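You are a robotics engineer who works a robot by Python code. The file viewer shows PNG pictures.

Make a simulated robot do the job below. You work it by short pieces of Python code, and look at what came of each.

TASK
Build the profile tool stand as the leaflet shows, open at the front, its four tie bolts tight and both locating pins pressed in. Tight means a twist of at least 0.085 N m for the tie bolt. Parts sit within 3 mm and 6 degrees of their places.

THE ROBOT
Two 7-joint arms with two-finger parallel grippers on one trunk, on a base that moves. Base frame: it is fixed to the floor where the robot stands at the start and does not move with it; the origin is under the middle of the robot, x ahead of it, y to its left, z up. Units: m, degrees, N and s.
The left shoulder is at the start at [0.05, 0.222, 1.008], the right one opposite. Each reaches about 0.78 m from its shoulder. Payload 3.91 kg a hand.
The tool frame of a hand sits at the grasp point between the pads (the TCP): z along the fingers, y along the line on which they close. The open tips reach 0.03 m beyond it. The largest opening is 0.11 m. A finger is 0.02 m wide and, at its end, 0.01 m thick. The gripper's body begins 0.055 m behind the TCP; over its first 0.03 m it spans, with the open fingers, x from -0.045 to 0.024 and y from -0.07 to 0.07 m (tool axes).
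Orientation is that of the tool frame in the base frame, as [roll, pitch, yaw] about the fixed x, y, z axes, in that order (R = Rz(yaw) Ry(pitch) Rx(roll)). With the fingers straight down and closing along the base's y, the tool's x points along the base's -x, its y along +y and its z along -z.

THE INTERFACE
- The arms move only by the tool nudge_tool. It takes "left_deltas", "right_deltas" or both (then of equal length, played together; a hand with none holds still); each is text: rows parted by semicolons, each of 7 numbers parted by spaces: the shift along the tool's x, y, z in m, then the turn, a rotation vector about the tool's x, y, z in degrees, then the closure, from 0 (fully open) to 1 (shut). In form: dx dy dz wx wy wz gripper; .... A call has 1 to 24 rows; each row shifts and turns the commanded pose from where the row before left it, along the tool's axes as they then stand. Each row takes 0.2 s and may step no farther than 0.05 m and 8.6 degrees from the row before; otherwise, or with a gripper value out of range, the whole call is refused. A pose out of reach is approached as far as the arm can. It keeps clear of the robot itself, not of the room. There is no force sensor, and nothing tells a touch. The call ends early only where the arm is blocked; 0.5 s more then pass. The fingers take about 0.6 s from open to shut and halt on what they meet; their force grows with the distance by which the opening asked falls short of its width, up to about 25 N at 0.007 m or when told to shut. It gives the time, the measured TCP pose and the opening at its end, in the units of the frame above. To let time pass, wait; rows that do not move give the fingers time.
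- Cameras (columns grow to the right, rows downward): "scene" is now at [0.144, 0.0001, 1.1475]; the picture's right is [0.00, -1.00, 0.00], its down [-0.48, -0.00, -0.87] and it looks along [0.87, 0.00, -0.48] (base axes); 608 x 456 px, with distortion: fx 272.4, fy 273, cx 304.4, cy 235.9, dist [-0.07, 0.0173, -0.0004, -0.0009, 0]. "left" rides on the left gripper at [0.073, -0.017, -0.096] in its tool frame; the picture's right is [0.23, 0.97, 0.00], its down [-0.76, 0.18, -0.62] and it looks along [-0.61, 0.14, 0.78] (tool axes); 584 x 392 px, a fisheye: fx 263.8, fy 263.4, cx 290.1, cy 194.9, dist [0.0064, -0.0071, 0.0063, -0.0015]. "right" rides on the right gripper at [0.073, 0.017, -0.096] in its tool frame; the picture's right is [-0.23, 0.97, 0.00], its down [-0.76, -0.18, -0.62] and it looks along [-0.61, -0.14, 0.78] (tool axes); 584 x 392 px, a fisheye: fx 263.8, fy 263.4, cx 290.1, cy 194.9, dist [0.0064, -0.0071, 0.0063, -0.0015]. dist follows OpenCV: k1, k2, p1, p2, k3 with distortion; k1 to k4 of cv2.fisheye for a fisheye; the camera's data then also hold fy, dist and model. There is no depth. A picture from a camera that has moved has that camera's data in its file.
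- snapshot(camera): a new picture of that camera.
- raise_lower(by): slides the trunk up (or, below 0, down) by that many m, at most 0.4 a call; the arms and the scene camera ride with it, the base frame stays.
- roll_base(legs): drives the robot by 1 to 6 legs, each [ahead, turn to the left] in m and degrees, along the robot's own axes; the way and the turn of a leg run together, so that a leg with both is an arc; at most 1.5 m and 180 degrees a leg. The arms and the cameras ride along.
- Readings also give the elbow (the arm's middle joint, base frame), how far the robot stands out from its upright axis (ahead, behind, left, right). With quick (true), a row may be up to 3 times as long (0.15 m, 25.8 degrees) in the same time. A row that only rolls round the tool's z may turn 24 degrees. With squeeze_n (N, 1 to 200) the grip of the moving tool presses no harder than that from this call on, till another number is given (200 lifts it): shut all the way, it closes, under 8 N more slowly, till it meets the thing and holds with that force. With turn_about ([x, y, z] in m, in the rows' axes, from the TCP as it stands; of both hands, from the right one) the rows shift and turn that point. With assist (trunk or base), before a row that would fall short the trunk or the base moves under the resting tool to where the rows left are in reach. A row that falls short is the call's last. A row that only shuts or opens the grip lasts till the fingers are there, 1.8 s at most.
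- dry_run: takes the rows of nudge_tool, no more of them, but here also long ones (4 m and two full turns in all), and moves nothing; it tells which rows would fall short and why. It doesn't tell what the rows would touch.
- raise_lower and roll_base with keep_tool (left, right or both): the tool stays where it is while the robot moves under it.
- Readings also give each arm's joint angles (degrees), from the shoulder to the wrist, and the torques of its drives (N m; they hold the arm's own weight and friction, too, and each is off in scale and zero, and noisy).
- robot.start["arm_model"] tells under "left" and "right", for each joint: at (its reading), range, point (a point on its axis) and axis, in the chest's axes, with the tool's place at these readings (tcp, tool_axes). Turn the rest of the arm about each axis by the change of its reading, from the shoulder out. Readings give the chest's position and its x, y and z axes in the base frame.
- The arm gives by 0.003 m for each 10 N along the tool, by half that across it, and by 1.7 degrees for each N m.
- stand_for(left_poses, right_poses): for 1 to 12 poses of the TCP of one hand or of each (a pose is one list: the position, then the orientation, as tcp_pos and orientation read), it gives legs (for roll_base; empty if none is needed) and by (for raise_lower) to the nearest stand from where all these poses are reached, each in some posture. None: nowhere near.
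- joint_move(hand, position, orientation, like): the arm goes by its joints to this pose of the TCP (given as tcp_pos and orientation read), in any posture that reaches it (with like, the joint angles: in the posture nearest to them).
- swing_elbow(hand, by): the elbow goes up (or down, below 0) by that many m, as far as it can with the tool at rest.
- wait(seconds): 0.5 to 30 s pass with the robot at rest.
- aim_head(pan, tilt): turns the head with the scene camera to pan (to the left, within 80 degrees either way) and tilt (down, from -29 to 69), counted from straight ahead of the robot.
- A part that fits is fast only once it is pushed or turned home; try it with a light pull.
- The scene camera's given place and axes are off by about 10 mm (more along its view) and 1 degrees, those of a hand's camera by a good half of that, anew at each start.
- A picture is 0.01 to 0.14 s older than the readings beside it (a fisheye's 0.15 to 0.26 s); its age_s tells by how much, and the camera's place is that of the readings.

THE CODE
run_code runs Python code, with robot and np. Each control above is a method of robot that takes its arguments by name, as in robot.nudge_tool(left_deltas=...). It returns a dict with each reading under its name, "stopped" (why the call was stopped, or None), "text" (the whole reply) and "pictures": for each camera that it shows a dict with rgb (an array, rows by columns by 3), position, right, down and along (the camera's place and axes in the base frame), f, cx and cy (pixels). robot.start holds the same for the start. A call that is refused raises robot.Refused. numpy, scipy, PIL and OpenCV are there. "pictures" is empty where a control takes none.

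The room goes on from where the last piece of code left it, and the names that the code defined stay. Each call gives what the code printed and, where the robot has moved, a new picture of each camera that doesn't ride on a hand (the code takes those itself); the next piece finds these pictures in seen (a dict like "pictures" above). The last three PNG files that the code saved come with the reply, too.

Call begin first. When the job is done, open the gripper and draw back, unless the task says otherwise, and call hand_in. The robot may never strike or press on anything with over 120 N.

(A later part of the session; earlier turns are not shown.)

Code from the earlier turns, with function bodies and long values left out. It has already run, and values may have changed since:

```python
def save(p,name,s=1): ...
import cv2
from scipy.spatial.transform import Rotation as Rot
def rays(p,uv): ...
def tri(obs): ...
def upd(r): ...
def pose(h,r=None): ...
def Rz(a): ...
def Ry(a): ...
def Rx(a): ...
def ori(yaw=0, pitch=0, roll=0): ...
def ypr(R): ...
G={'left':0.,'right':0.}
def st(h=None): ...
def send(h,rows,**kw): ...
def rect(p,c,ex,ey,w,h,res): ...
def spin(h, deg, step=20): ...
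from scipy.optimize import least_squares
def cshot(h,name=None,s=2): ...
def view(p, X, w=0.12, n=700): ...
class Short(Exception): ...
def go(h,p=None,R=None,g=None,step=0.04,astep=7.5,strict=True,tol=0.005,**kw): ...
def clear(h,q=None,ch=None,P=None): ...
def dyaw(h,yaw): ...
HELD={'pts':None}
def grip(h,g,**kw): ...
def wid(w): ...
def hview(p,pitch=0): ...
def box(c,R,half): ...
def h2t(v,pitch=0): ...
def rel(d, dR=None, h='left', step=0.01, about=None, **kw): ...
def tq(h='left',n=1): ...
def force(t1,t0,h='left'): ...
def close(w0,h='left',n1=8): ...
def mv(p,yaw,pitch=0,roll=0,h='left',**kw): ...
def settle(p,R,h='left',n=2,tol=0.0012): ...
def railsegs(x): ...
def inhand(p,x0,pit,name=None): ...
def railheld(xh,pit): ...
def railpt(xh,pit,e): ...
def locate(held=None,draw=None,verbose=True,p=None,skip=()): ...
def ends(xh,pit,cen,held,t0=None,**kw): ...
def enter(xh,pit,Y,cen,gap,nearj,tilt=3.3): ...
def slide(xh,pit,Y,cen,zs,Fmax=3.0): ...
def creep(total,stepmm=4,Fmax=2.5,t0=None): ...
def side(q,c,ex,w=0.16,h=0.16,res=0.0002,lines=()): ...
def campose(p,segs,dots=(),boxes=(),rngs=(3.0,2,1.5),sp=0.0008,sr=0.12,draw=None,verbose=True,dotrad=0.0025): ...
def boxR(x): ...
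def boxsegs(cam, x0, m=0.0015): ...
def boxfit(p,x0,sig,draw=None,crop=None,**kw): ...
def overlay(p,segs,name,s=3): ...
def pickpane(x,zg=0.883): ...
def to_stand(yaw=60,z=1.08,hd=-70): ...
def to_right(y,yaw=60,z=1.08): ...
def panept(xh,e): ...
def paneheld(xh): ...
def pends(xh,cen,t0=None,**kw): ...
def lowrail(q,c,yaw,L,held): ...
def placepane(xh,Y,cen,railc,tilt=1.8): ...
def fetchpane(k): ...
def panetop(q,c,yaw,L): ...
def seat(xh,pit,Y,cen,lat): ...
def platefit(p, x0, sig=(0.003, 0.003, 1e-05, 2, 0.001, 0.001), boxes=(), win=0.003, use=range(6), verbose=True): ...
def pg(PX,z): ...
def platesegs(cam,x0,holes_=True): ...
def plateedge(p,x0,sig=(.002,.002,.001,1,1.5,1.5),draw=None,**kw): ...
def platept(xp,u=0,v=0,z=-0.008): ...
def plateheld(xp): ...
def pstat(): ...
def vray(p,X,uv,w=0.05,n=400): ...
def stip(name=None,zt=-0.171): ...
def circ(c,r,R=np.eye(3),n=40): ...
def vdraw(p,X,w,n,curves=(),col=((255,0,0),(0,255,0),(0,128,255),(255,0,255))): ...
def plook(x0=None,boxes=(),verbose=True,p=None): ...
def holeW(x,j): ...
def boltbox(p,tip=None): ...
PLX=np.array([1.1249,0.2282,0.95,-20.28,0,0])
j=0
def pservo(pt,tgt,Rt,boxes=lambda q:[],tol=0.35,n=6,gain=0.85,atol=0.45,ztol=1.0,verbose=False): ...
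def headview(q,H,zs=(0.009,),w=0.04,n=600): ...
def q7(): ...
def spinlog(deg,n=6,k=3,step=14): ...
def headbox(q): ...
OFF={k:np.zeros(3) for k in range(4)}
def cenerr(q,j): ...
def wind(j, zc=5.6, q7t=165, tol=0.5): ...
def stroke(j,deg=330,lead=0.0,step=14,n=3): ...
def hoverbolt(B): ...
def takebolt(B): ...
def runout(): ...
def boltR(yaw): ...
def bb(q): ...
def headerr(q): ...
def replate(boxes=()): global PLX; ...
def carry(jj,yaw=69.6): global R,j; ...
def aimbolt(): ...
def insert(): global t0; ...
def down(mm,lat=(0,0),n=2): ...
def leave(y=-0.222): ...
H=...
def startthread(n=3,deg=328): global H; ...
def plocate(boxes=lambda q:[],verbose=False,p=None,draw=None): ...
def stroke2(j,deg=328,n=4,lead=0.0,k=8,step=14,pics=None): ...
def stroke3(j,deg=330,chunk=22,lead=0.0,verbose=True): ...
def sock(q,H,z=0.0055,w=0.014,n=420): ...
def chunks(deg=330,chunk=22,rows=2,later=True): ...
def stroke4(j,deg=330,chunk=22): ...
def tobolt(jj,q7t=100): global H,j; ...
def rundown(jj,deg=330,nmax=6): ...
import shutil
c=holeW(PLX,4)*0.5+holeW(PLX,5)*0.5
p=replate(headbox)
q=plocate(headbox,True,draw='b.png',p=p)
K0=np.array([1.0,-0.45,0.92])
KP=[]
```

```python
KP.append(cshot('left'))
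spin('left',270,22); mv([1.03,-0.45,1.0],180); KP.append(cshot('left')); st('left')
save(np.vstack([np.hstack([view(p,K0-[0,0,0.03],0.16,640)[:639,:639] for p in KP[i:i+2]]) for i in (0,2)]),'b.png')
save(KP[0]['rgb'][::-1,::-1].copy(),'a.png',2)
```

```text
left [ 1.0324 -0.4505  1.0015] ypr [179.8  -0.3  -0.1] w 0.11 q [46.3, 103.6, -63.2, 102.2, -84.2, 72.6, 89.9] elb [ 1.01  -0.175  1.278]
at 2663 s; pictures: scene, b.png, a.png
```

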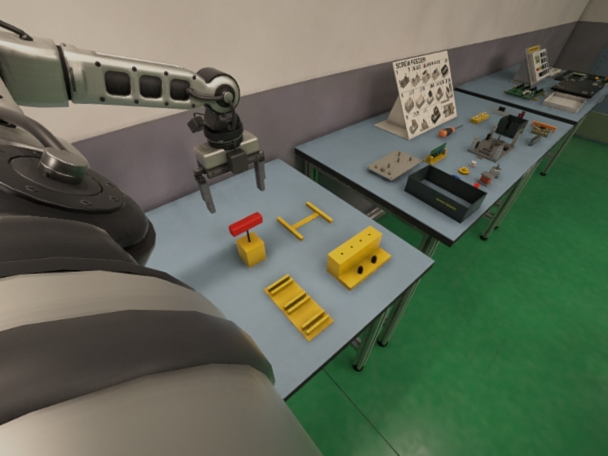

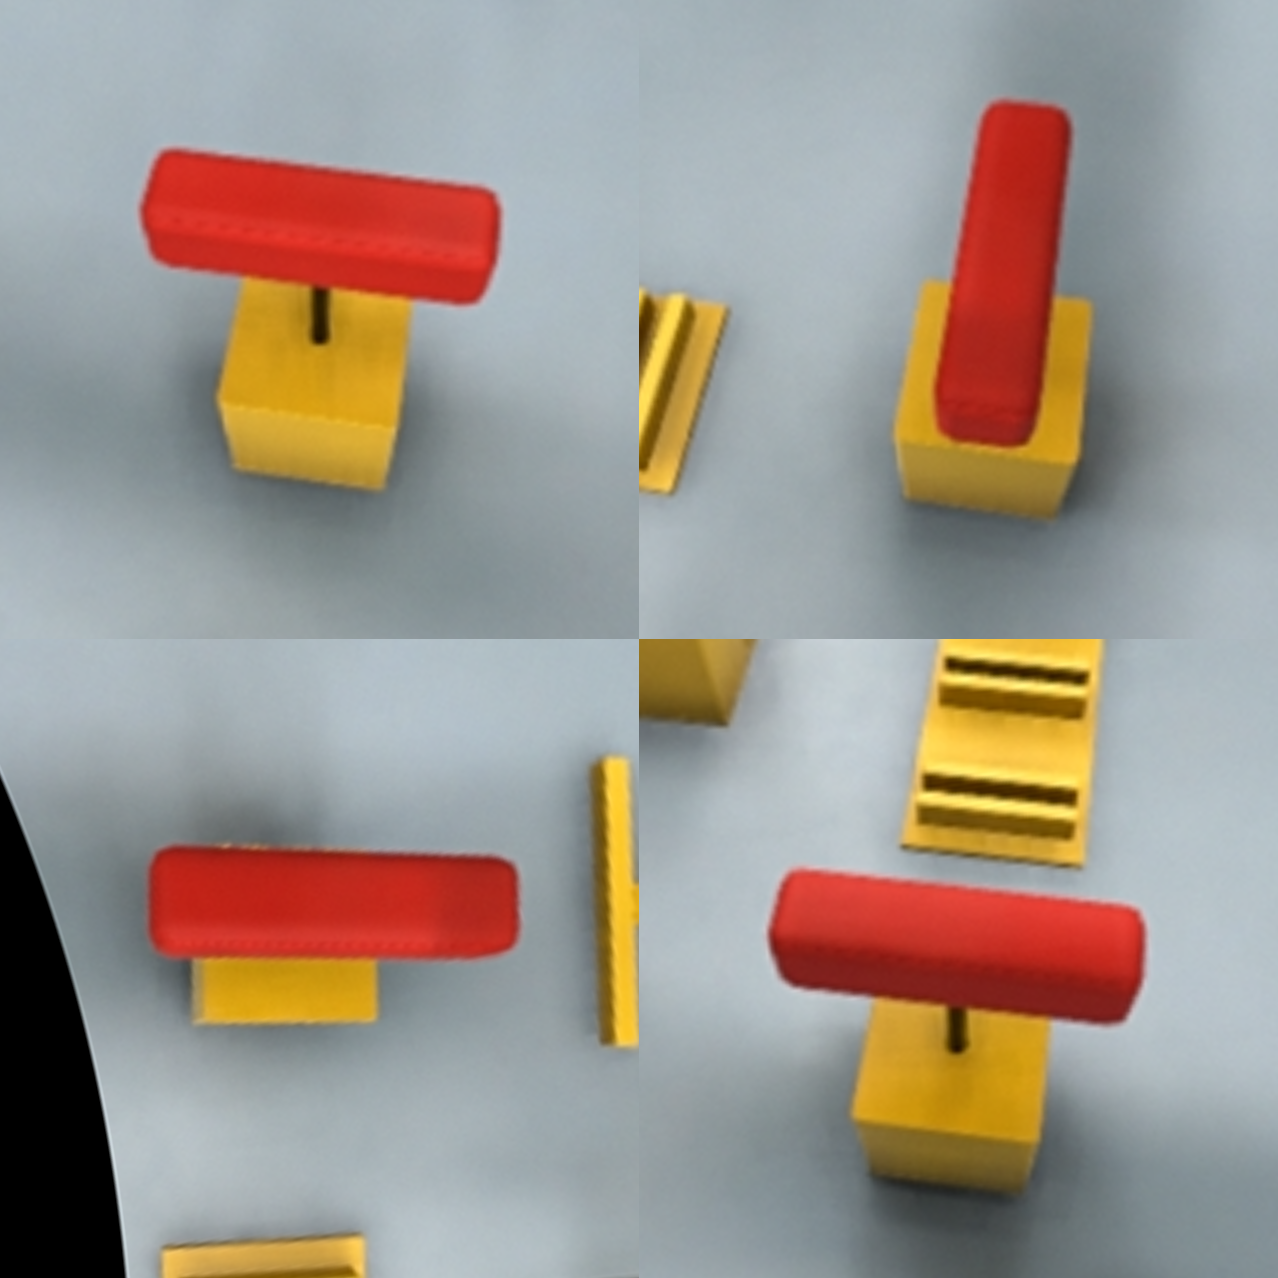

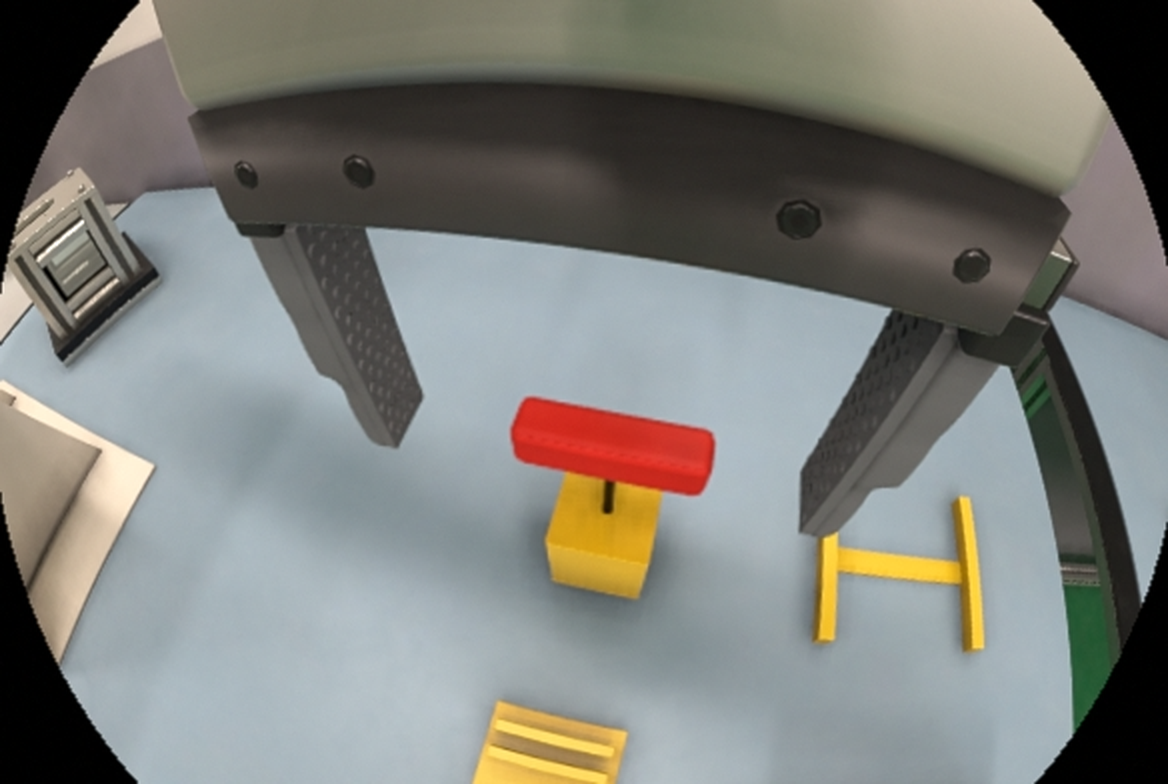

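```python
Kc=K0-[0,0,0.03]
E,res=tri([(KP[0],vray(KP[0],Kc,(320,339),0.16,640)),(KP[3],vray(KP[3],Kc,(956-639,1046-639),0.16,640))]); print('entry',E,res)
def redmask(p):
    im=p['rgb'].astype(float); return (im[...,0]-im[...,1])/(im[...,0]+20)
def contour(p):
    m=cv2.resize(redmask(p).astype(np.float32),None,fx=4,fy=4,interpolation=cv2.INTER_CUBIC)
    cs,_=cv2.findContours((m>0.42).astype(np.uint8),cv2.RETR_EXTERNAL,cv2.CHAIN_APPROX_NONE); c=max(cs,key=cv2.contourArea)[:,0,:]
    return (c+0.5)/4-0.5
def rboxd(P,hs,r):
    d=np.abs(P)-(hs-r); return np.linalg.norm(np.maximum(d,0),axis=-1)+np.minimum(d.max(-1),0)-r
def handlefit(ps,x0,free=None):
    CS=[contour(p)[::12] for p in ps]; RS=[rays(p,c) for p,c in zip(ps,CS)]
    x0=np.array(x0,float); free=np.ones(len(x0),bool) if free is None else np.array(free,bool)
    def f(z):
        x=x0.copy(); x[free]=z; R=Rz(x[3])@Ry(x[4])@Rx(x[5]); out=[]
        for p,d in zip(ps,RS):
            o=(p['position']-x[:3])@R; dd=d@R; t=np.linalg.norm(o)+np.linspace(-0.05,0.05,201)
            out.append(rboxd(o+dd[:,None,:]*t[None,:,None],x[6:9],x[9]).min(1)*1000)
        return np.concatenate(out)
    s=least_squares(f,x0[free],x_scale=np.array([.001]*3+[1]*3+[.001]*4)[free],loss='soft_l1',f_scale=0.3); x=x0.copy(); x[free]=s.x
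    print('rms',np.sqrt(np.mean(s.fun**2))); return x
KX=handlefit(KP,[1.0,-0.45,0.917,0,0,0,0.01,0.038,0.011,0.004]); print(KX)
```

```text
entry [ 1.0103 -0.4489  0.8572] [0.4, 0.4]
rms 0.5168855231930739
[ 1.01   -0.4483  0.9158  0.7377  3.2884  0.4757  0.0106  0.0393  0.0075 -0.0039]
at 2663 s; pictures: none, as the robot has not moved
```

```python
for r0 in (0.003,0.005):
    KX=handlefit(KP,[1.01,-0.4485,0.917,0,0,0,0.01,0.038,0.011,r0],[1,1,1,1,0,0,1,1,1,0]); print(KX)
KX=handlefit(KP,[1.01,-0.4485,0.917,0,0,0,0.01,0.038,0.011,0.004],[1,1,1,1,0,0,1,1,1,0])
ims=[]
for p in KP:
    R_=Rz(KX[3]); h=KX[6:9]; C=[]
    for ax in range(3):
        for s1 in(1,-1):
            for s2 in (1,-1):
                P=np.zeros((30,3)); P[:,ax]=np.linspace(-1,1,30); P[:,(ax+1)%3]=s1; P[:,(ax+2)%3]=s2; C.append(KX[:3]+(P*h)@R_.T)
    ims.append(vdraw(p,KX[:3],0.11,600,[np.zeros((0,3)),np.vstack(C)])[:599,:599])
save(np.vstack([np.hstack(ims[:2]),np.hstack(ims[2:])]),'b.png')
```

```text
rms 0.5622162352322976
[ 1.0102 -0.4483  0.9158  0.6328  0.      0.      0.0105  0.0392  0.01    0.003 ]
rms 0.5047274539589705
[ 1.0102 -0.4483  0.9158  0.6471  0.      0.      0.0107  0.0396  0.0112  0.005 ]
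rms 0.529618204268063
at 2663 s; pictures: b.png
```

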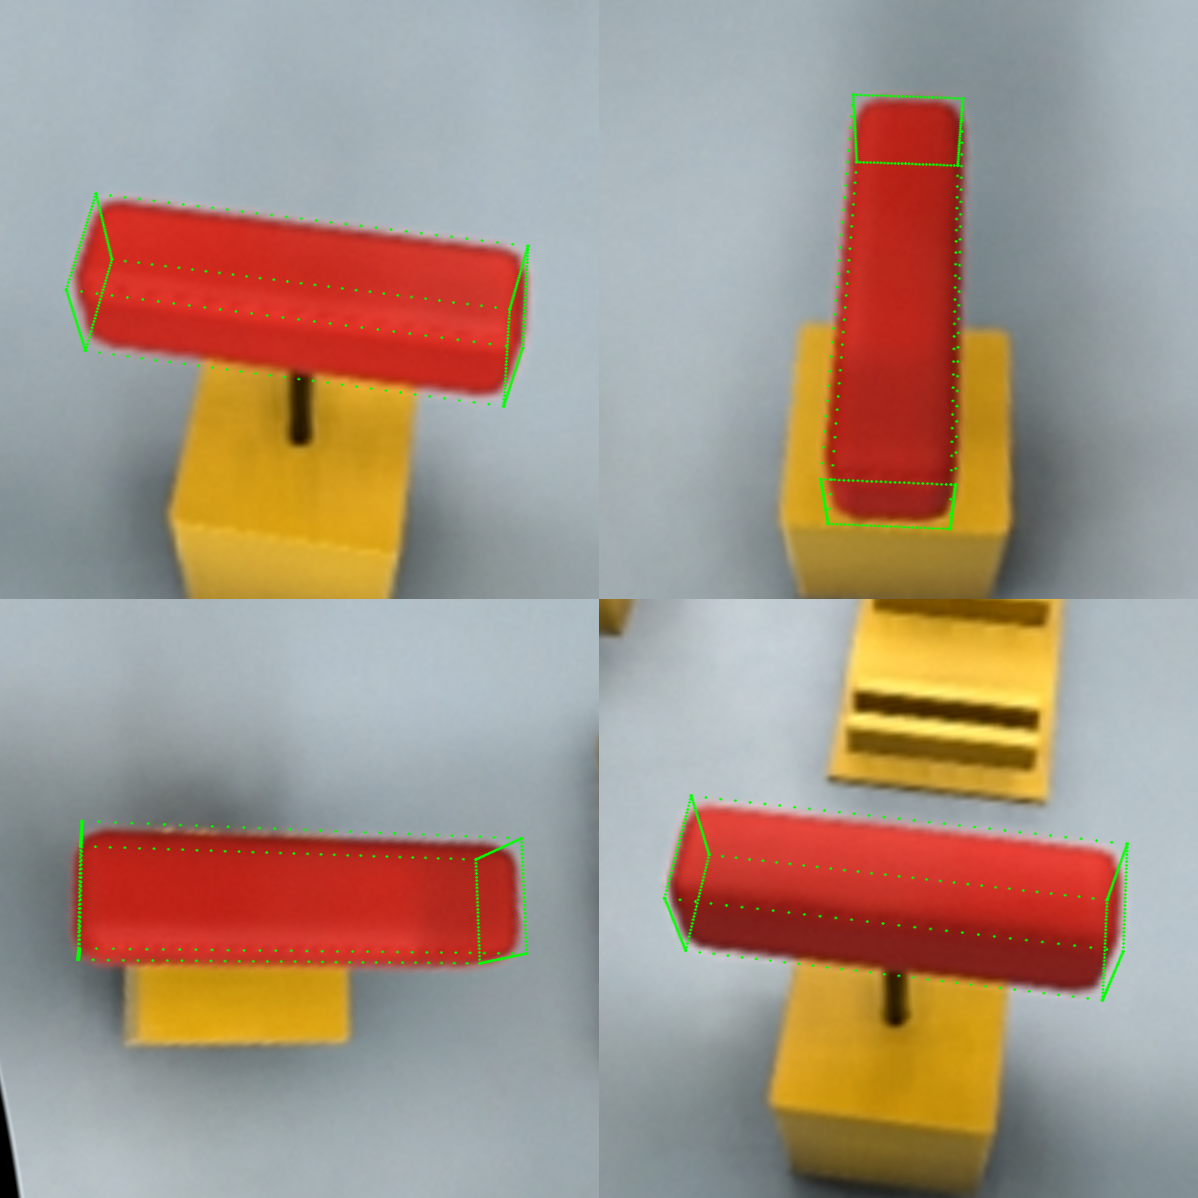

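```python
KC=np.array([1.0102,-0.4484,0.9158]); KY=0.6
spin('left',-180,22); R=ori(KY); tgt=KC+[0,0.0003,0.015]
mv([tgt[0],tgt[1],0.98],KY); go('left',tgt,R,step=0.01); settle(tgt,R,n=3,tol=0.0009); ka=cshot('left'); st('left')
x=handlefit([ka],[*KC,KY,0,0,0.0106,0.0394,0.0106,0.004],[1,1,0,1,0,0,0,0,0,0]); print('handle-tcp',np.round((x[:3]-ka['tcp'])*1000,2),x[3])
save(ka['rgb'][::-1,::-1].copy(),'a.png',2)
```

```text
left [ 1.0092 -0.4471  0.9306] ypr [0.7 0.1 0. ] w 0.11 q [41.4, 98.9, -70.0, 103.3, -89.9, 61.2, -83.5] elb [ 1.017 -0.194  1.259]
rms 0.42033539282896193
handle-tcp [  0.14  -1.05 -14.8 ] 0.6001273951558138
at 2670 s; pictures: scene, a.png
```

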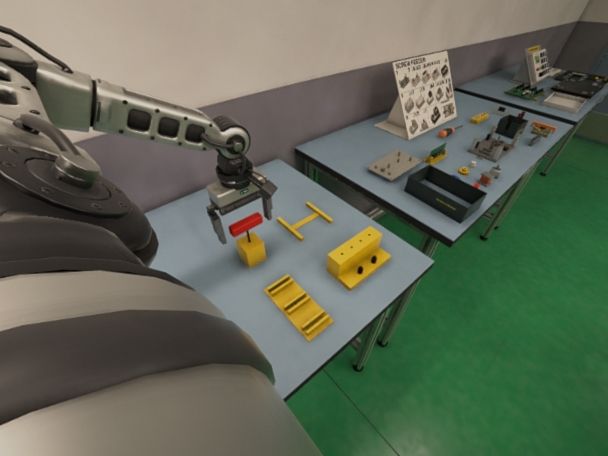

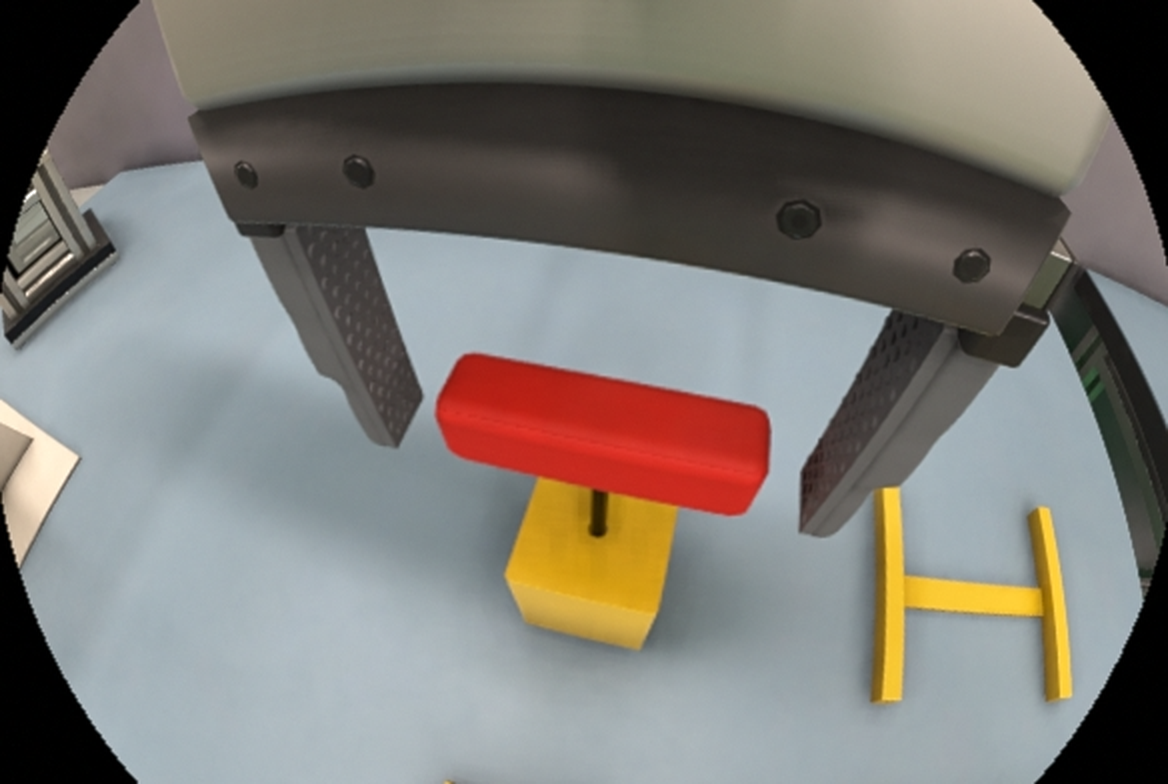

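```python
rel([0,-0.0007,0]); print(close(0.088)); kb=cshot('left'); KT=pose('left'); t0=tq(n=3)
go('left',tgt+[0,0,0.012],R,step=0.004); F=force(tq(n=3),t0); print('F',F)
if F[2]>-4:
    go('left',tgt+[0,0,0.065],R,step=0.008); kc=cshot('left'); go('left',tgt+[0,0,0.11],R,step=0.01); kd=cshot('left','a.png'); st('left')
    hv=hview(kd)
    save(np.hstack([rect(hv,[0,0,-0.08],[0,-1,0],[0,0,-1],0.06,0.16,0.0002)[:799],view(hv,[0,0,-0.125],0.05,800)[:799]]),'b.png')
    ims=[]
    for k in range(4):
        if k: spin('left',80)
        im,ex,p_,R_=stip(zt=-0.125); ims.append(im); print(np.round(ypr(R_),1),ex)
    save(np.hstack(ims),'c.png',1.5); spin('left',-180)
```

```text
(0.0797, 0.0793)
F [ 1.7819 -0.1459  0.7874]
left [ 1.0107 -0.4485  1.0405] ypr [ 0.6 -0.3 -0.1] w 0.0793 q [48.0, 106.3, -58.8, 107.4, -82.1, 77.5, -86.0] elb [ 1.009 -0.166  1.288]
[ 0.6 -0.3 -0.1] [-0.399 -0.917  0.   ]
[80.4 -0.  -0.1] [-0.3977 -0.9175  0.    ]
[160.4   0.1  -0. ] [-0.3975 -0.9176  0.    ]
[-119.7    0.1   -0.1] [-0.3977 -0.9175  0.    ]
at 2690 s; pictures: scene, a.png, b.png, c.png
```

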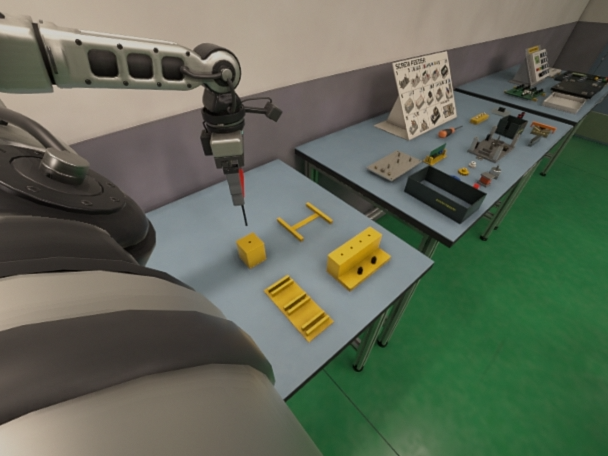

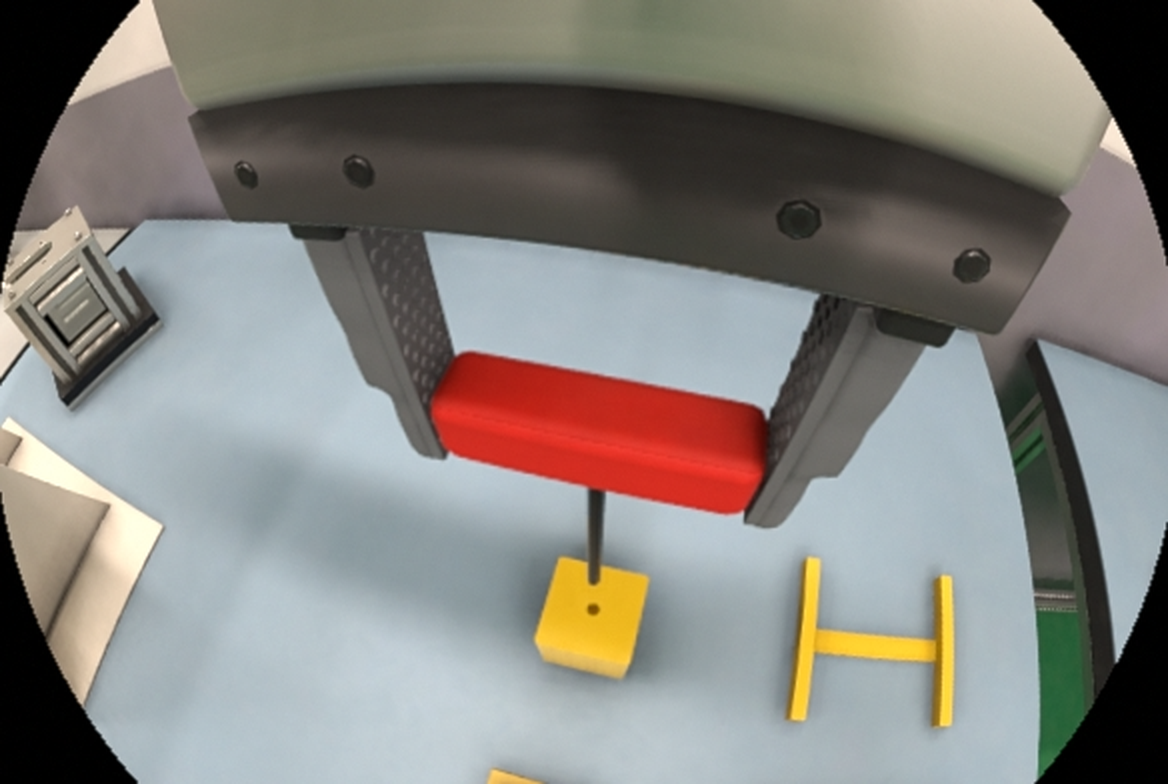

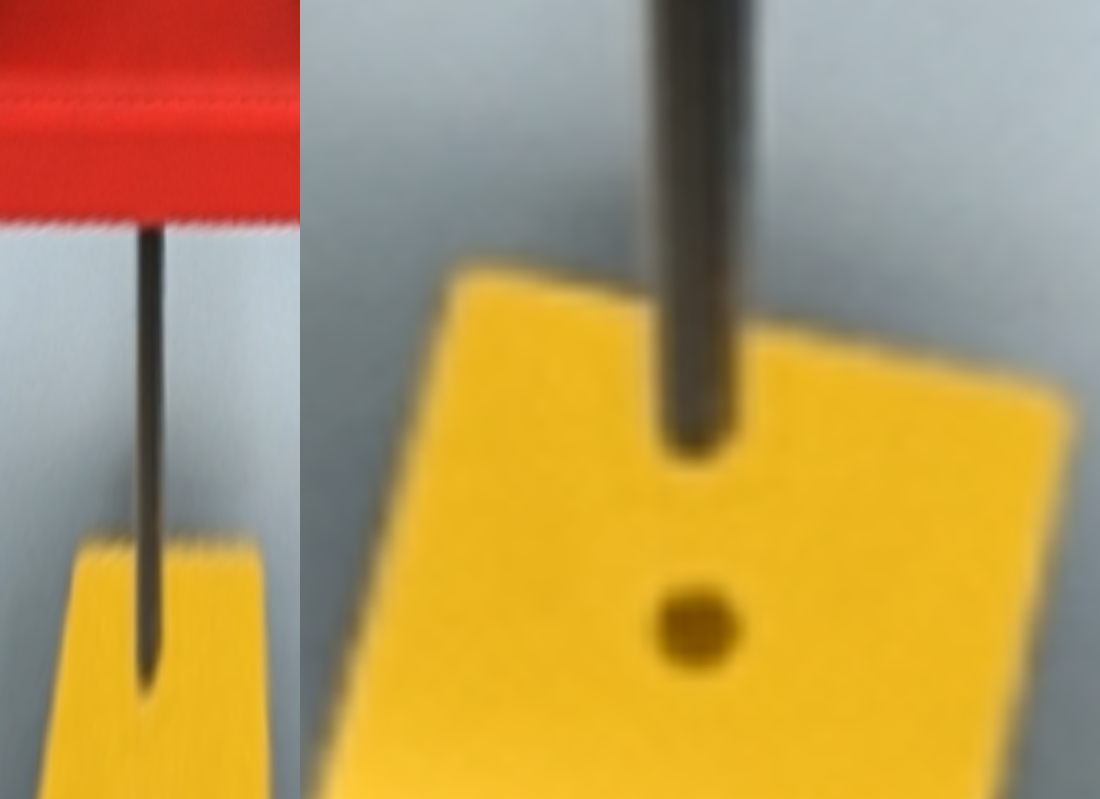

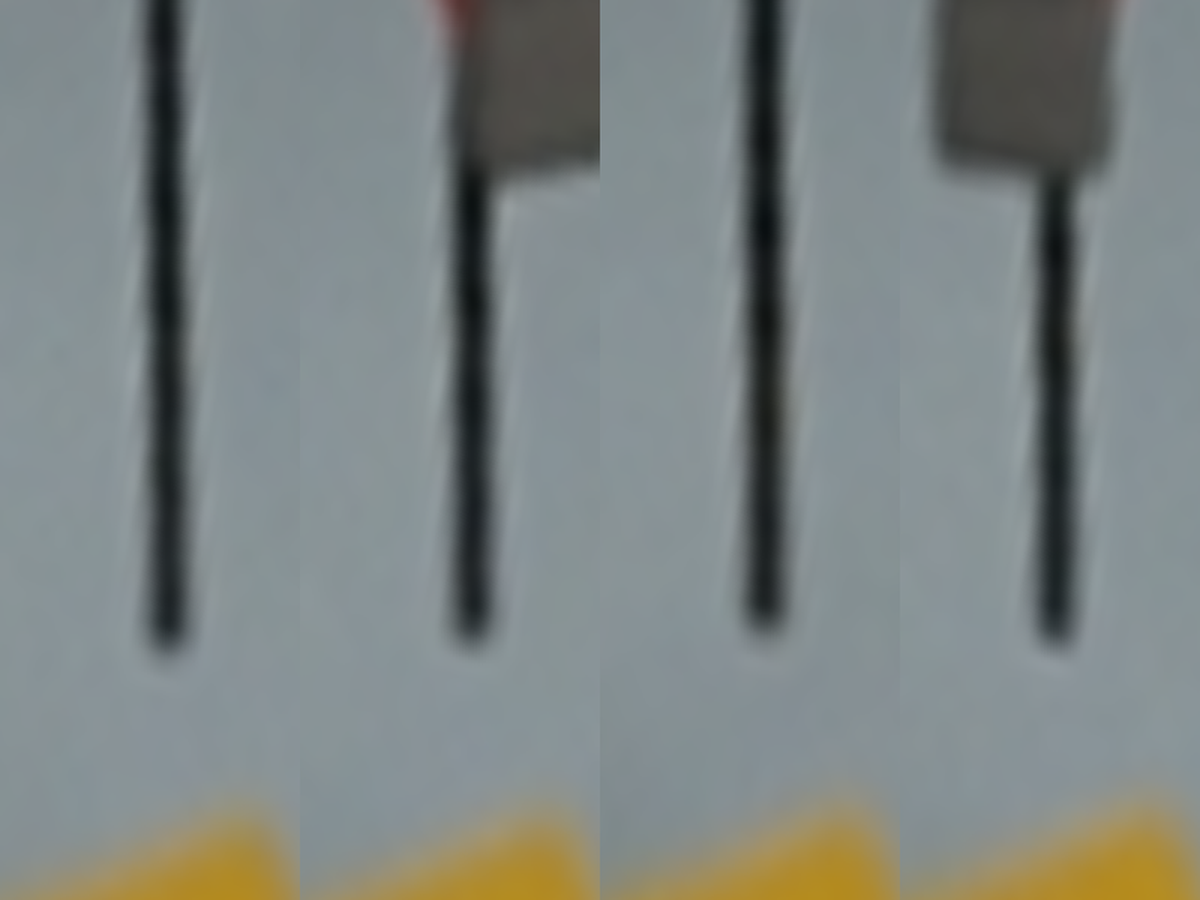

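```python
KTIP=np.array([-0.0008,0.0002,-0.127]); KH=np.array([0.0,-0.0003,-0.0148])
def keybox(q): return [box(q['tcp']+q['R']@h2t(KH),q['R'],[0.012,0.041,0.012]),box(q['tcp']+q['R']@h2t([0,0,-0.075]),q['R'],[0.003,0.003,0.052])]
def kb_(q): return keybox(q)+headbox(q)
def keyR(yaw):
    a=(KH-KTIP)/np.linalg.norm(KH-KTIP); R=ori(yaw); aw=R@h2t(a); v=np.cross(aw,[0,0,1.])
    return Rot.from_rotvec(v).as_matrix()@R
HELD['pts']=np.array([h2t([0,0,z]) for z in (-0.05,-0.1,-0.127)]+[h2t([0,s*0.05,-0.02]) for s in (1,-1)])
to_stand(60,1.13); upd(robot.aim_head(pan=60,tilt=35))
replate(kb_)
def keyview(q,w=0.03,n=700):
    tw=q['tcp']+q['R']@h2t(KTIP); Hh=holeW(PLX,j)+OFF[j]
    return vdraw(q,Hh+[0,0,0.0055],w,n,[circ(tw,0.0021),circ(Hh+[0,0,0.0055],0.0045)])[:n-1,:n-1]
def keyto(jj,yaw,dz=0.016):
    global j,R,H
    j=jj; H=holeW(PLX,j); R=keyR(yaw); t=H+OFF[j]+[0,0,dz]-R@h2t(KTIP)
    p0=pose('left')[0]; mv([t[0],t[1],max(p0[2],t[2]+0.012)],yaw); go('left',t,R,step=0.008)
    q,e=pservo(h2t(KTIP),H+OFF[j]+[0,0,dz],R,kb_,tol=0.5,atol=0.6,n=4); st('left'); print(np.round(clear('left'),3)); return q
q=keyto(1,69.6,0.022); save(q['rgb'][::-1,::-1].copy(),'a.png',2); v1=keyview(q)
q=keyto(1,159.6,0.022); save(np.hstack([v1,keyview(q)]),'b.png')
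```

```text
base [  0.4981   0.1949 -90.2   ] sweep clearance 0.101
base [  0.4968   0.191  -69.9   ] sweep clearance 0.107
left [1.115  0.2038 1.1281] ypr [80.1 -0.  -0.2] w 0.0793 q [53.1, 124.1, -59.3, 101.7, -71.0, 84.9, -47.7] elb [0.924 0.42  1.336]
  platefit [5] [-0. -0.]
plate moved in my frame by [-1.07  0.72] 0.32
  err [ 0.42  1.17 -0.64] ang [-0.12  0.08  0.08]
  err [ 0.43  1.25 -0.63] ang [-0.12  0.09  0.08]
  err [ 0.3   0.56 -0.15] ang [-0.13  0.06  0.03]
  err [ 0.38 -0.85  0.72] ang [-0.09  0.03  0.04]
  err [-0.63  0.1  -0.26] ang [-0.1   0.09  0.1 ]
left [1.1486 0.1501 1.0973] ypr [69.5  0.5 -0.4] w 0.0793 q [46.5, 111.1, -53.2, 92.6, -76.4, 84.8, -54.7] elb [0.964 0.374 1.309]
[0.144 0.188 0.216 0.171 0.221]
  err [-1.09 -0.46  0.39] ang [ 0.14 -0.24 -0.35]
  err [-0.03 -0.44  0.16] ang [ 0.09 -0.21 -0.36]
left [1.1502 0.1482 1.0979] ypr [160.    0.6   0. ] w 0.0793 q [41.1, 111.9, -50.3, 91.4, -73.5, 83.3, 34.3] elb [0.966 0.369 1.32 ]
[0.149 0.196 0.219 0.188 0.283]
at 2709 s; pictures: scene, a.png, b.png
```

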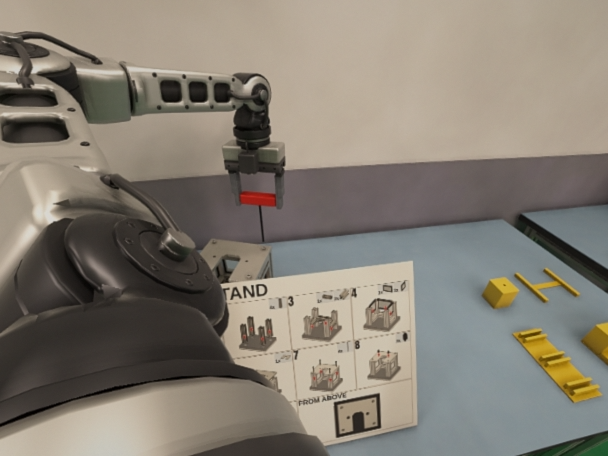

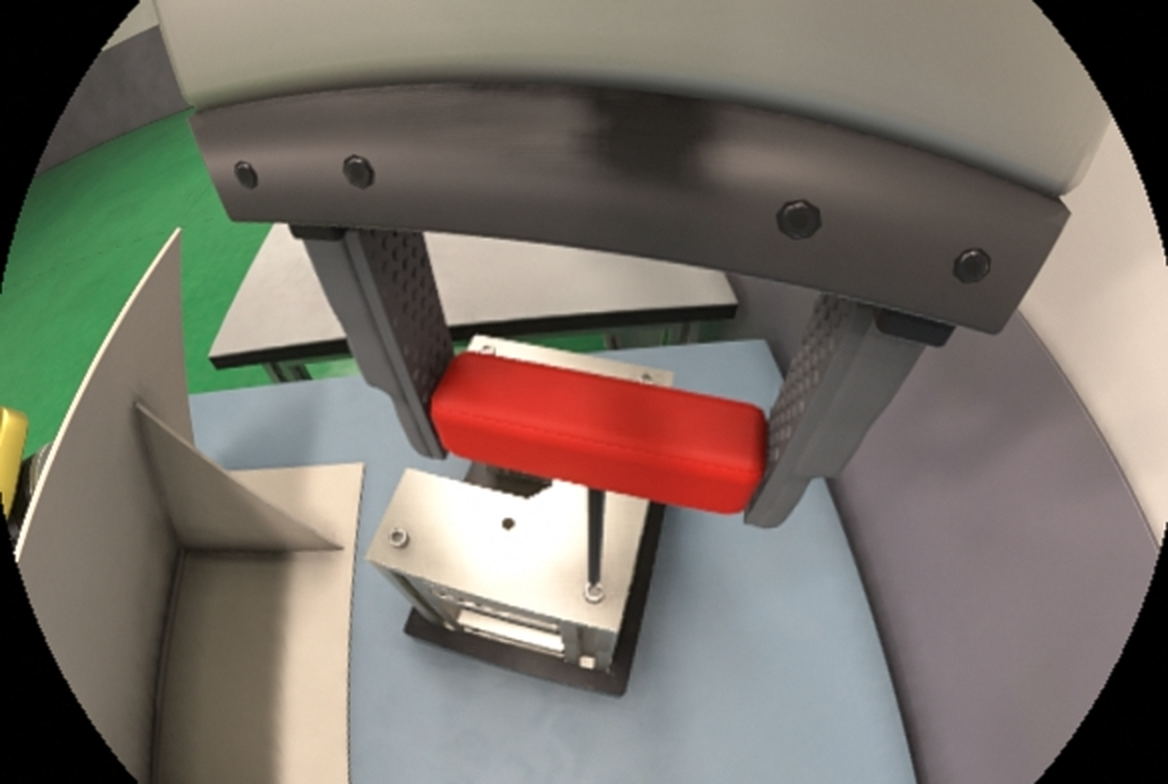

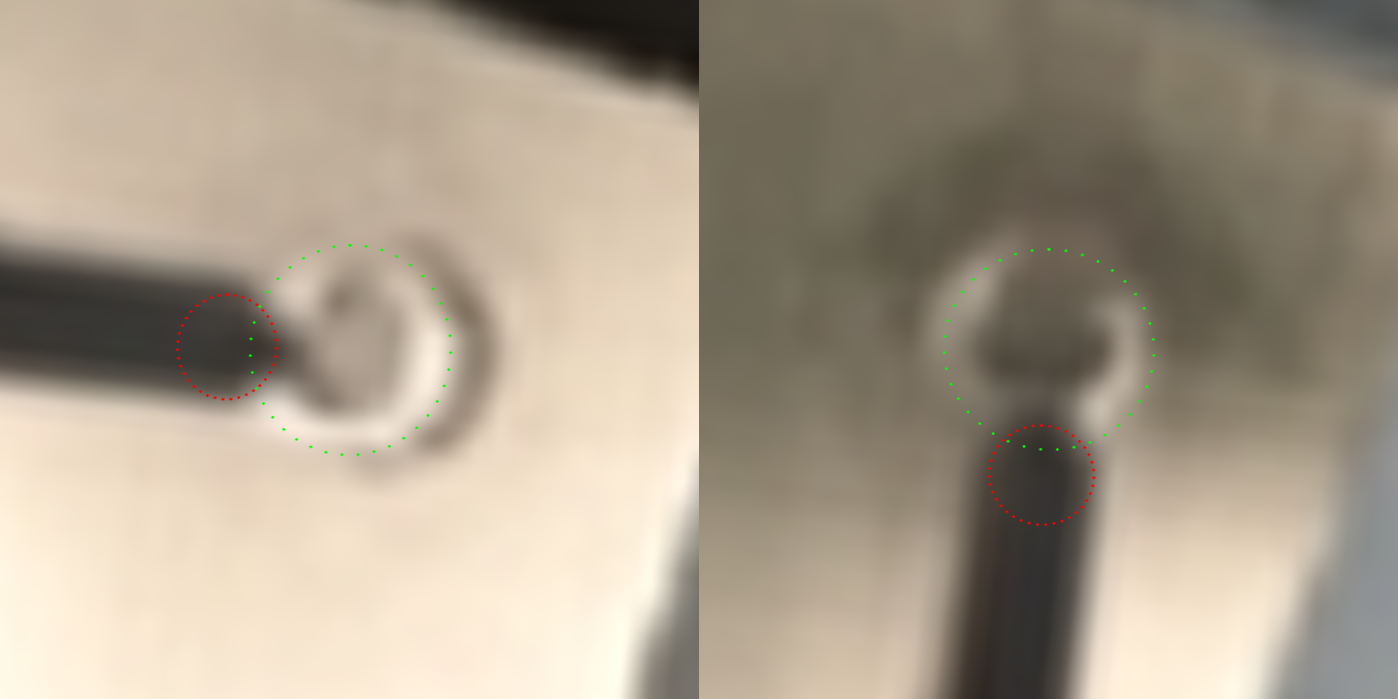

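```python
KTIP=np.array([-0.0007,0.0,-0.127]); OFF[1]=np.array([0.0004,-0.0001,0])
def keyerr(q): return (q['tcp']+q['R']@h2t(KTIP)-holeW(PLX,j)-OFF[j])*1000
def keydown(Fmax=3.0,zmin=1.0):
    global t0
    q,e=pservo(h2t(KTIP),H+OFF[j]+[0,0,0.0085],R,kb_,tol=0.3,atol=0.7,n=7,ztol=0.8)
    t0=tq(n=6); e=keyerr(q)
    for i in range(9):
        lat=-0.7*e[:2] if e[2]>7 and np.abs(e[:2]).max()>0.3 else (0,0)
        rel([lat[0]/1000,lat[1]/1000,-0.001],step=0.002); F=force(tq(n=3),t0); q=plocate(kb_); e=keyerr(q)
        print('F',np.round(F,1),'tip',np.round(e,2))
        if F[2]>Fmax or e[2]<zmin: break
    return q,e,F
R=keyR(159.6); q,e,F=keydown(); save(keyview(q),'b.png')
```

```text
err [-0.33 -0.21 13.59] ang [-0.01 -0.24 -0.33]
  err [0.48 0.32 1.06] ang [-0.02 -0.22 -0.31]
  err [ 0.48  0.38 -0.1 ] ang [-0.01 -0.15 -0.34]
  err [-0.41 -0.1   0.46] ang [ 0.01 -0.22 -0.36]
  err [-0.28 -0.1   0.66] ang [ 0.01 -0.19 -0.38]
F [-0.1 -0.1  0.1] tip [-0.27 -0.14  7.87]
F [ 0.2 -0.1 -0.2] tip [-0.31 -0.06  6.4 ]
F [0.2 0.  0.3] tip [-0.08 -0.03  5.45]
F [0.  0.  0.7] tip [-0.11  0.19  4.79]
F [-0.1  0.3 -0. ] tip [-0.24  0.33  3.46]
F [-0.2  0.1  0.1] tip [-0.18  0.3   3.38]
F [-0.1  0.1  0.3] tip [-0.27  0.37  2.28]
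F [0.3 0.5 4.1] tip [-0.3   0.31  2.11]
at 2737 s; pictures: scene, b.png
```

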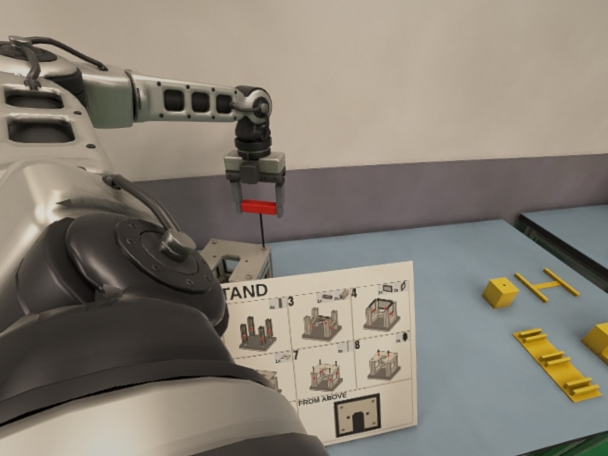

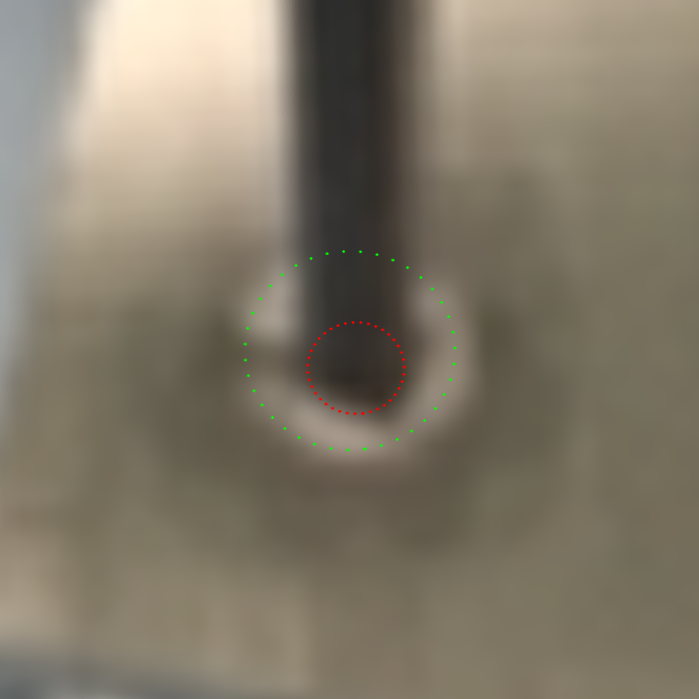

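```python
def turn(deg,dz=0.0):
    a=h2t(KH-KTIP); a=-a/np.linalg.norm(a)   # key axis, pointing down, in the tool frame
    n=int(np.ceil(abs(deg)/6))
    return send('left',[[*(a*dz/1000/n),*(a*deg/n),G['left']]]*n,turn_about=[float(v) for v in h2t(KTIP)])
def torque_up(lim=0.22,step=2.0,nmax=40,k=5,verbose=True):
    out=[]
    for i in range(nmax):
        r=turn(step); a=r['left_joint torques'][6]; T_=tq(n=k); F=force(T_,t0); q=plocate(kb_)
        out.append((q7(),a,T_[6]))
        if verbose: print('q7 %.1f yaw(plate) %.1f yaw %.1f first %.2f mean %.3f F'%(q7(),ypr(q['R'])[0],ypr(pose('left')[1])[0],a,T_[6]),np.round(F,1),'tip',np.round(keyerr(q),2))
        if T_[6]<-lim or a<-lim-0.15: break
    return np.array(out),q
print('zero',t0[6]); o,q=torque_up(nmax=20); save(keyview(q),'b.png')
```

```text
zero 0.023333333333333334
q7 32.5 yaw(plate) 157.8 yaw 157.7 first 0.00 mean 0.010 F [0.3 0.4 4. ] tip [0.26 0.25 1.99]
q7 30.9 yaw(plate) 155.8 yaw 155.8 first -0.07 mean 0.018 F [0.6 1.4 4.7] tip [0.01 0.29 2.02]
q7 28.6 yaw(plate) 153.8 yaw 153.8 first -0.03 mean 0.008 F [0.4 0.8 4.3] tip [-0.18  0.35  2.15]
q7 26.9 yaw(plate) 151.8 yaw 151.8 first -0.08 mean 0.006 F [0.6 1.3 4.6] tip [-0.07  0.58  1.66]
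q7 24.8 yaw(plate) 150.0 yaw 150.0 first -0.18 mean -0.094 F [0.2 1.5 6.5] tip [0.69 0.38 1.62]
q7 23.1 yaw(plate) 148.1 yaw 148.1 first -0.21 mean -0.142 F [1.5 1.3 4.8] tip [0.65 0.54 1.51]
q7 21.1 yaw(plate) 145.9 yaw 145.9 first -0.14 mean -0.156 F [0.6 1.8 4.9] tip [-0.24  0.82  1.59]
q7 19.1 yaw(plate) 144.1 yaw 144.1 first -0.17 mean -0.160 F [0.7 1.5 4.8] tip [-0.18  0.73  1.84]
q7 17.2 yaw(plate) 142.0 yaw 142.0 first -0.18 mean -0.148 F [0.5 1.8 5.3] tip [-0.77  1.07  1.67]
q7 15.0 yaw(plate) 140.0 yaw 140.0 first -0.21 mean -0.170 F [0.4 0.7 4.6] tip [-0.29  0.93  1.87]
q7 13.3 yaw(plate) 138.3 yaw 138.2 first -0.18 mean -0.174 F [0.5 0.5 4.6] tip [-0.48  1.05  1.46]
q7 11.3 yaw(plate) 136.0 yaw 136.0 first -0.20 mean -0.182 F [0.7 1.7 4.9] tip [-0.08  0.78  1.96]
q7 9.3 yaw(plate) 134.4 yaw 134.4 first -0.13 mean -0.192 F [0.6 1.8 5.2] tip [0.17 0.44 2.22]
q7 6.6 yaw(plate) 132.0 yaw 131.9 first -0.32 mean -0.156 F [0.4 0.2 4.9] tip [-0.17  1.16  1.66]
q7 4.8 yaw(plate) 130.1 yaw 130.0 first -0.25 mean -0.198 F [0.7 0.3 5.2] tip [-0.09  0.93  1.74]
q7 2.9 yaw(plate) 128.2 yaw 128.0 first -0.20 mean -0.216 F [0.5 0.4 5.2] tip [0.15 0.27 2.21]
q7 0.6 yaw(plate) 126.1 yaw 125.9 first -0.26 mean -0.264 F [-0.5  1.1  5.1] tip [-0.14  0.24  1.83]
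at 2797 s; pictures: scene, b.png
```

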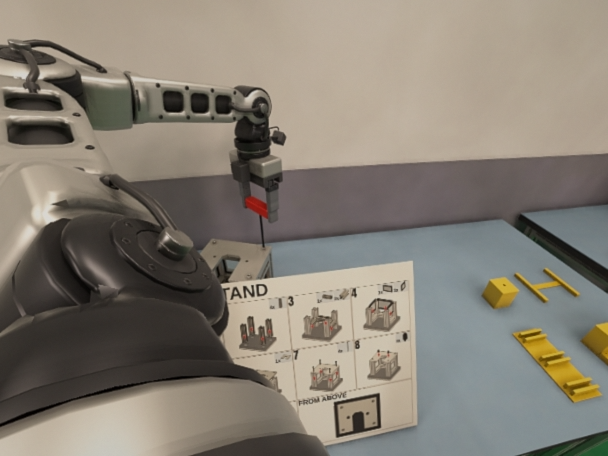

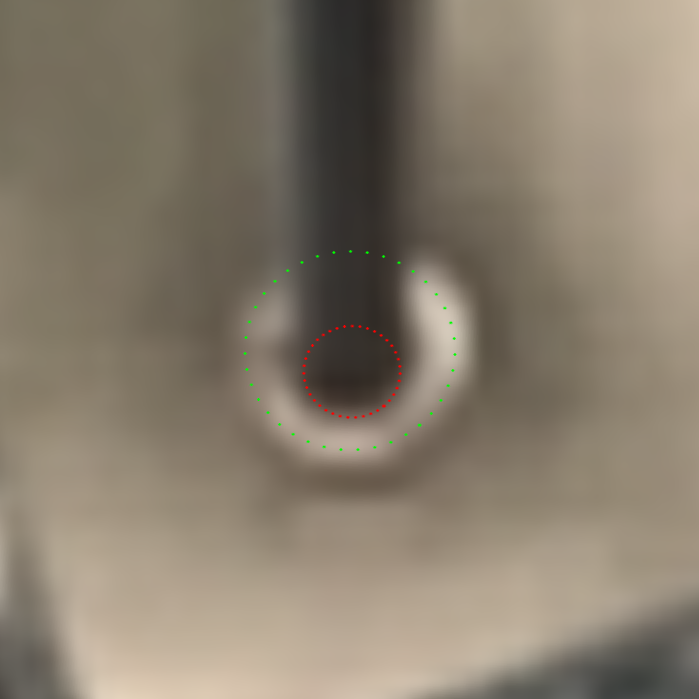

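```python
def keyout():
    turn(-2.5); T_=tq(n=4); print('unloaded %.3f'%T_[6])
    for i in range(3):
        rel([0,0,0.002],step=0.002); F=force(tq(n=2),t0); print('  lift F',np.round(F,1))
        if F[2]<-5: raise Short()
    rel([0,0,0.02],step=0.006); q=plocate(kb_); print(np.round(keyerr(q),2)); return q
q=keyout(); v0=keyview(q,n=500)
q=keyto(2,69.6,0.022); v1=keyview(q,n=500)
q=keyto(2,159.6,0.022); save(np.hstack([v0,v1,keyview(q,n=500)]),'b.png'); save(q['rgb'][::-1,::-1].copy(),'a.png',2)
```

```text
unloaded -0.052
  lift F [ 0.1  2.  -1.4]
  lift F [-0.7  0.8 -9. ]
Traceback (most recent call last):
  File "code162", line 7, in <module>
    q=keyout(); v0=keyview(q,n=500)
  File "code162", line 5, in keyout
    if F[2]<-5: raise Short()
                ^^^^^^^^^^^^^
Short
at 2803 s; pictures: scene
```

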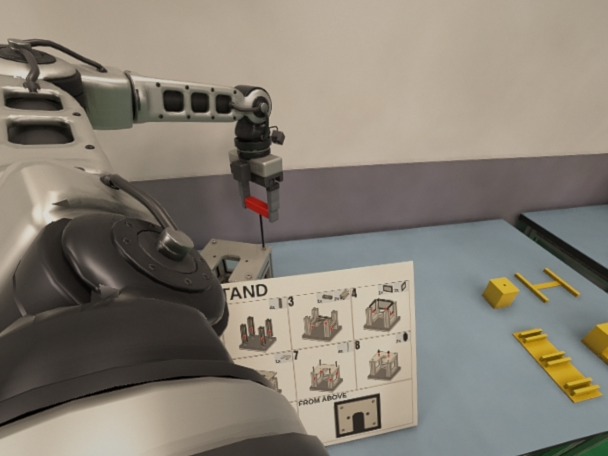

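```python
rel([0,0,-0.002],step=0.002); T_=tq(n=4); print(np.round(force(T_,t0),1),T_[6])
for i in range(2):
    turn(-2); T_=tq(n=4); q=plocate(kb_); print(np.round(force(T_,t0),1),'%.3f'%T_[6],np.round(keyerr(q),2))
    if T_[6]>0.08: break
for i in range(4):
    rel([0,0,0.0015],step=0.002); T_=tq(n=2); F=force(T_,t0); q=plocate(kb_); print('  lift F',np.round(F,1),'%.3f'%T_[6],np.round(keyerr(q),2))
    if F[2]<-5: break
```

```text
[-0.7  0.9 -2.9] -0.09
[-0.1  0.2 -2.5] -0.005 [0.07 0.8  2.12]
[-0.2  0.4 -1.3] 0.022 [0.11 0.57 2.94]
  lift F [ 0.2  1.1 -2.2] 0.005 [0.06 0.39 4.4 ]
  lift F [-0.1 -0.2  1.1] 0.045 [ 0.45 -0.29  6.43]
  lift F [ 0.1 -0.3  0.8] 0.030 [0.33 0.51 7.5 ]
  lift F [0.2 0.1 0.5] -0.005 [0.13 0.98 7.9 ]
at 2820 s; pictures: scene
```

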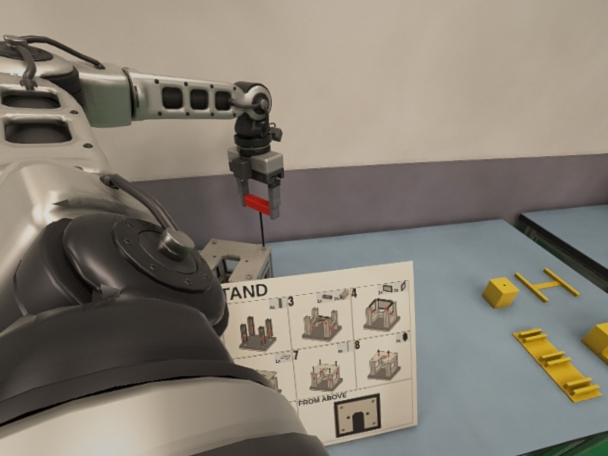

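```python
def keyout():
    for i in range(5):
        turn(-1.8); T_=tq(n=5); print('  back %.3f'%T_[6])
        if T_[6]>-0.005 and i>=2 or T_[6]>0.06: break
    for i in range(5):
        rel([0,0,0.0017],step=0.002); F=force(tq(n=2),t0); print('  lift F',np.round(F,1))
        if F[2]<-5: raise Short()
    rel([0,0,0.016],step=0.006); q=plocate(kb_); print(np.round(keyerr(q),2)); return q
rel([0,0,0.016],step=0.006); q=plocate(kb_); v0=keyview(q,n=500)
q=keyto(2,69.6,0.022); v1=keyview(q,n=500)
q=keyto(2,159.6,0.022); save(np.hstack([v0,v1,keyview(q,n=500)]),'b.png'); save(q['rgb'][::-1,::-1].copy(),'a.png',2)
```

```text
err [-0.45  2.27  1.47] ang [-0.3  -0.04 -0.37]
  err [-0.01  0.3   0.26] ang [-0.32 -0.08 -0.37]
left [1.103  0.3071 1.0978] ypr [69.8  0.6  0. ] w 0.0793 q [61.3, 137.0, -76.4, 104.2, -72.0, 79.0, -72.2] elb [0.865 0.463 1.339]
[0.179 0.197 0.179 0.133 0.183]
  err [-2.07  1.76  0.31] ang [ 0.1  -0.04  0.1 ]
  err [ 0.11 -0.26  0.05] ang [0.13 0.04 0.05]
left [1.1017 0.3058 1.0982] ypr [159.4   0.2   0. ] w 0.0793 q [50.1, 138.9, -76.2, 103.9, -63.8, 70.6, 13.4] elb [0.866 0.445 1.376]
[0.188 0.21  0.179 0.146 0.24 ]
at 2831 s; pictures: scene, b.png, a.png
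```

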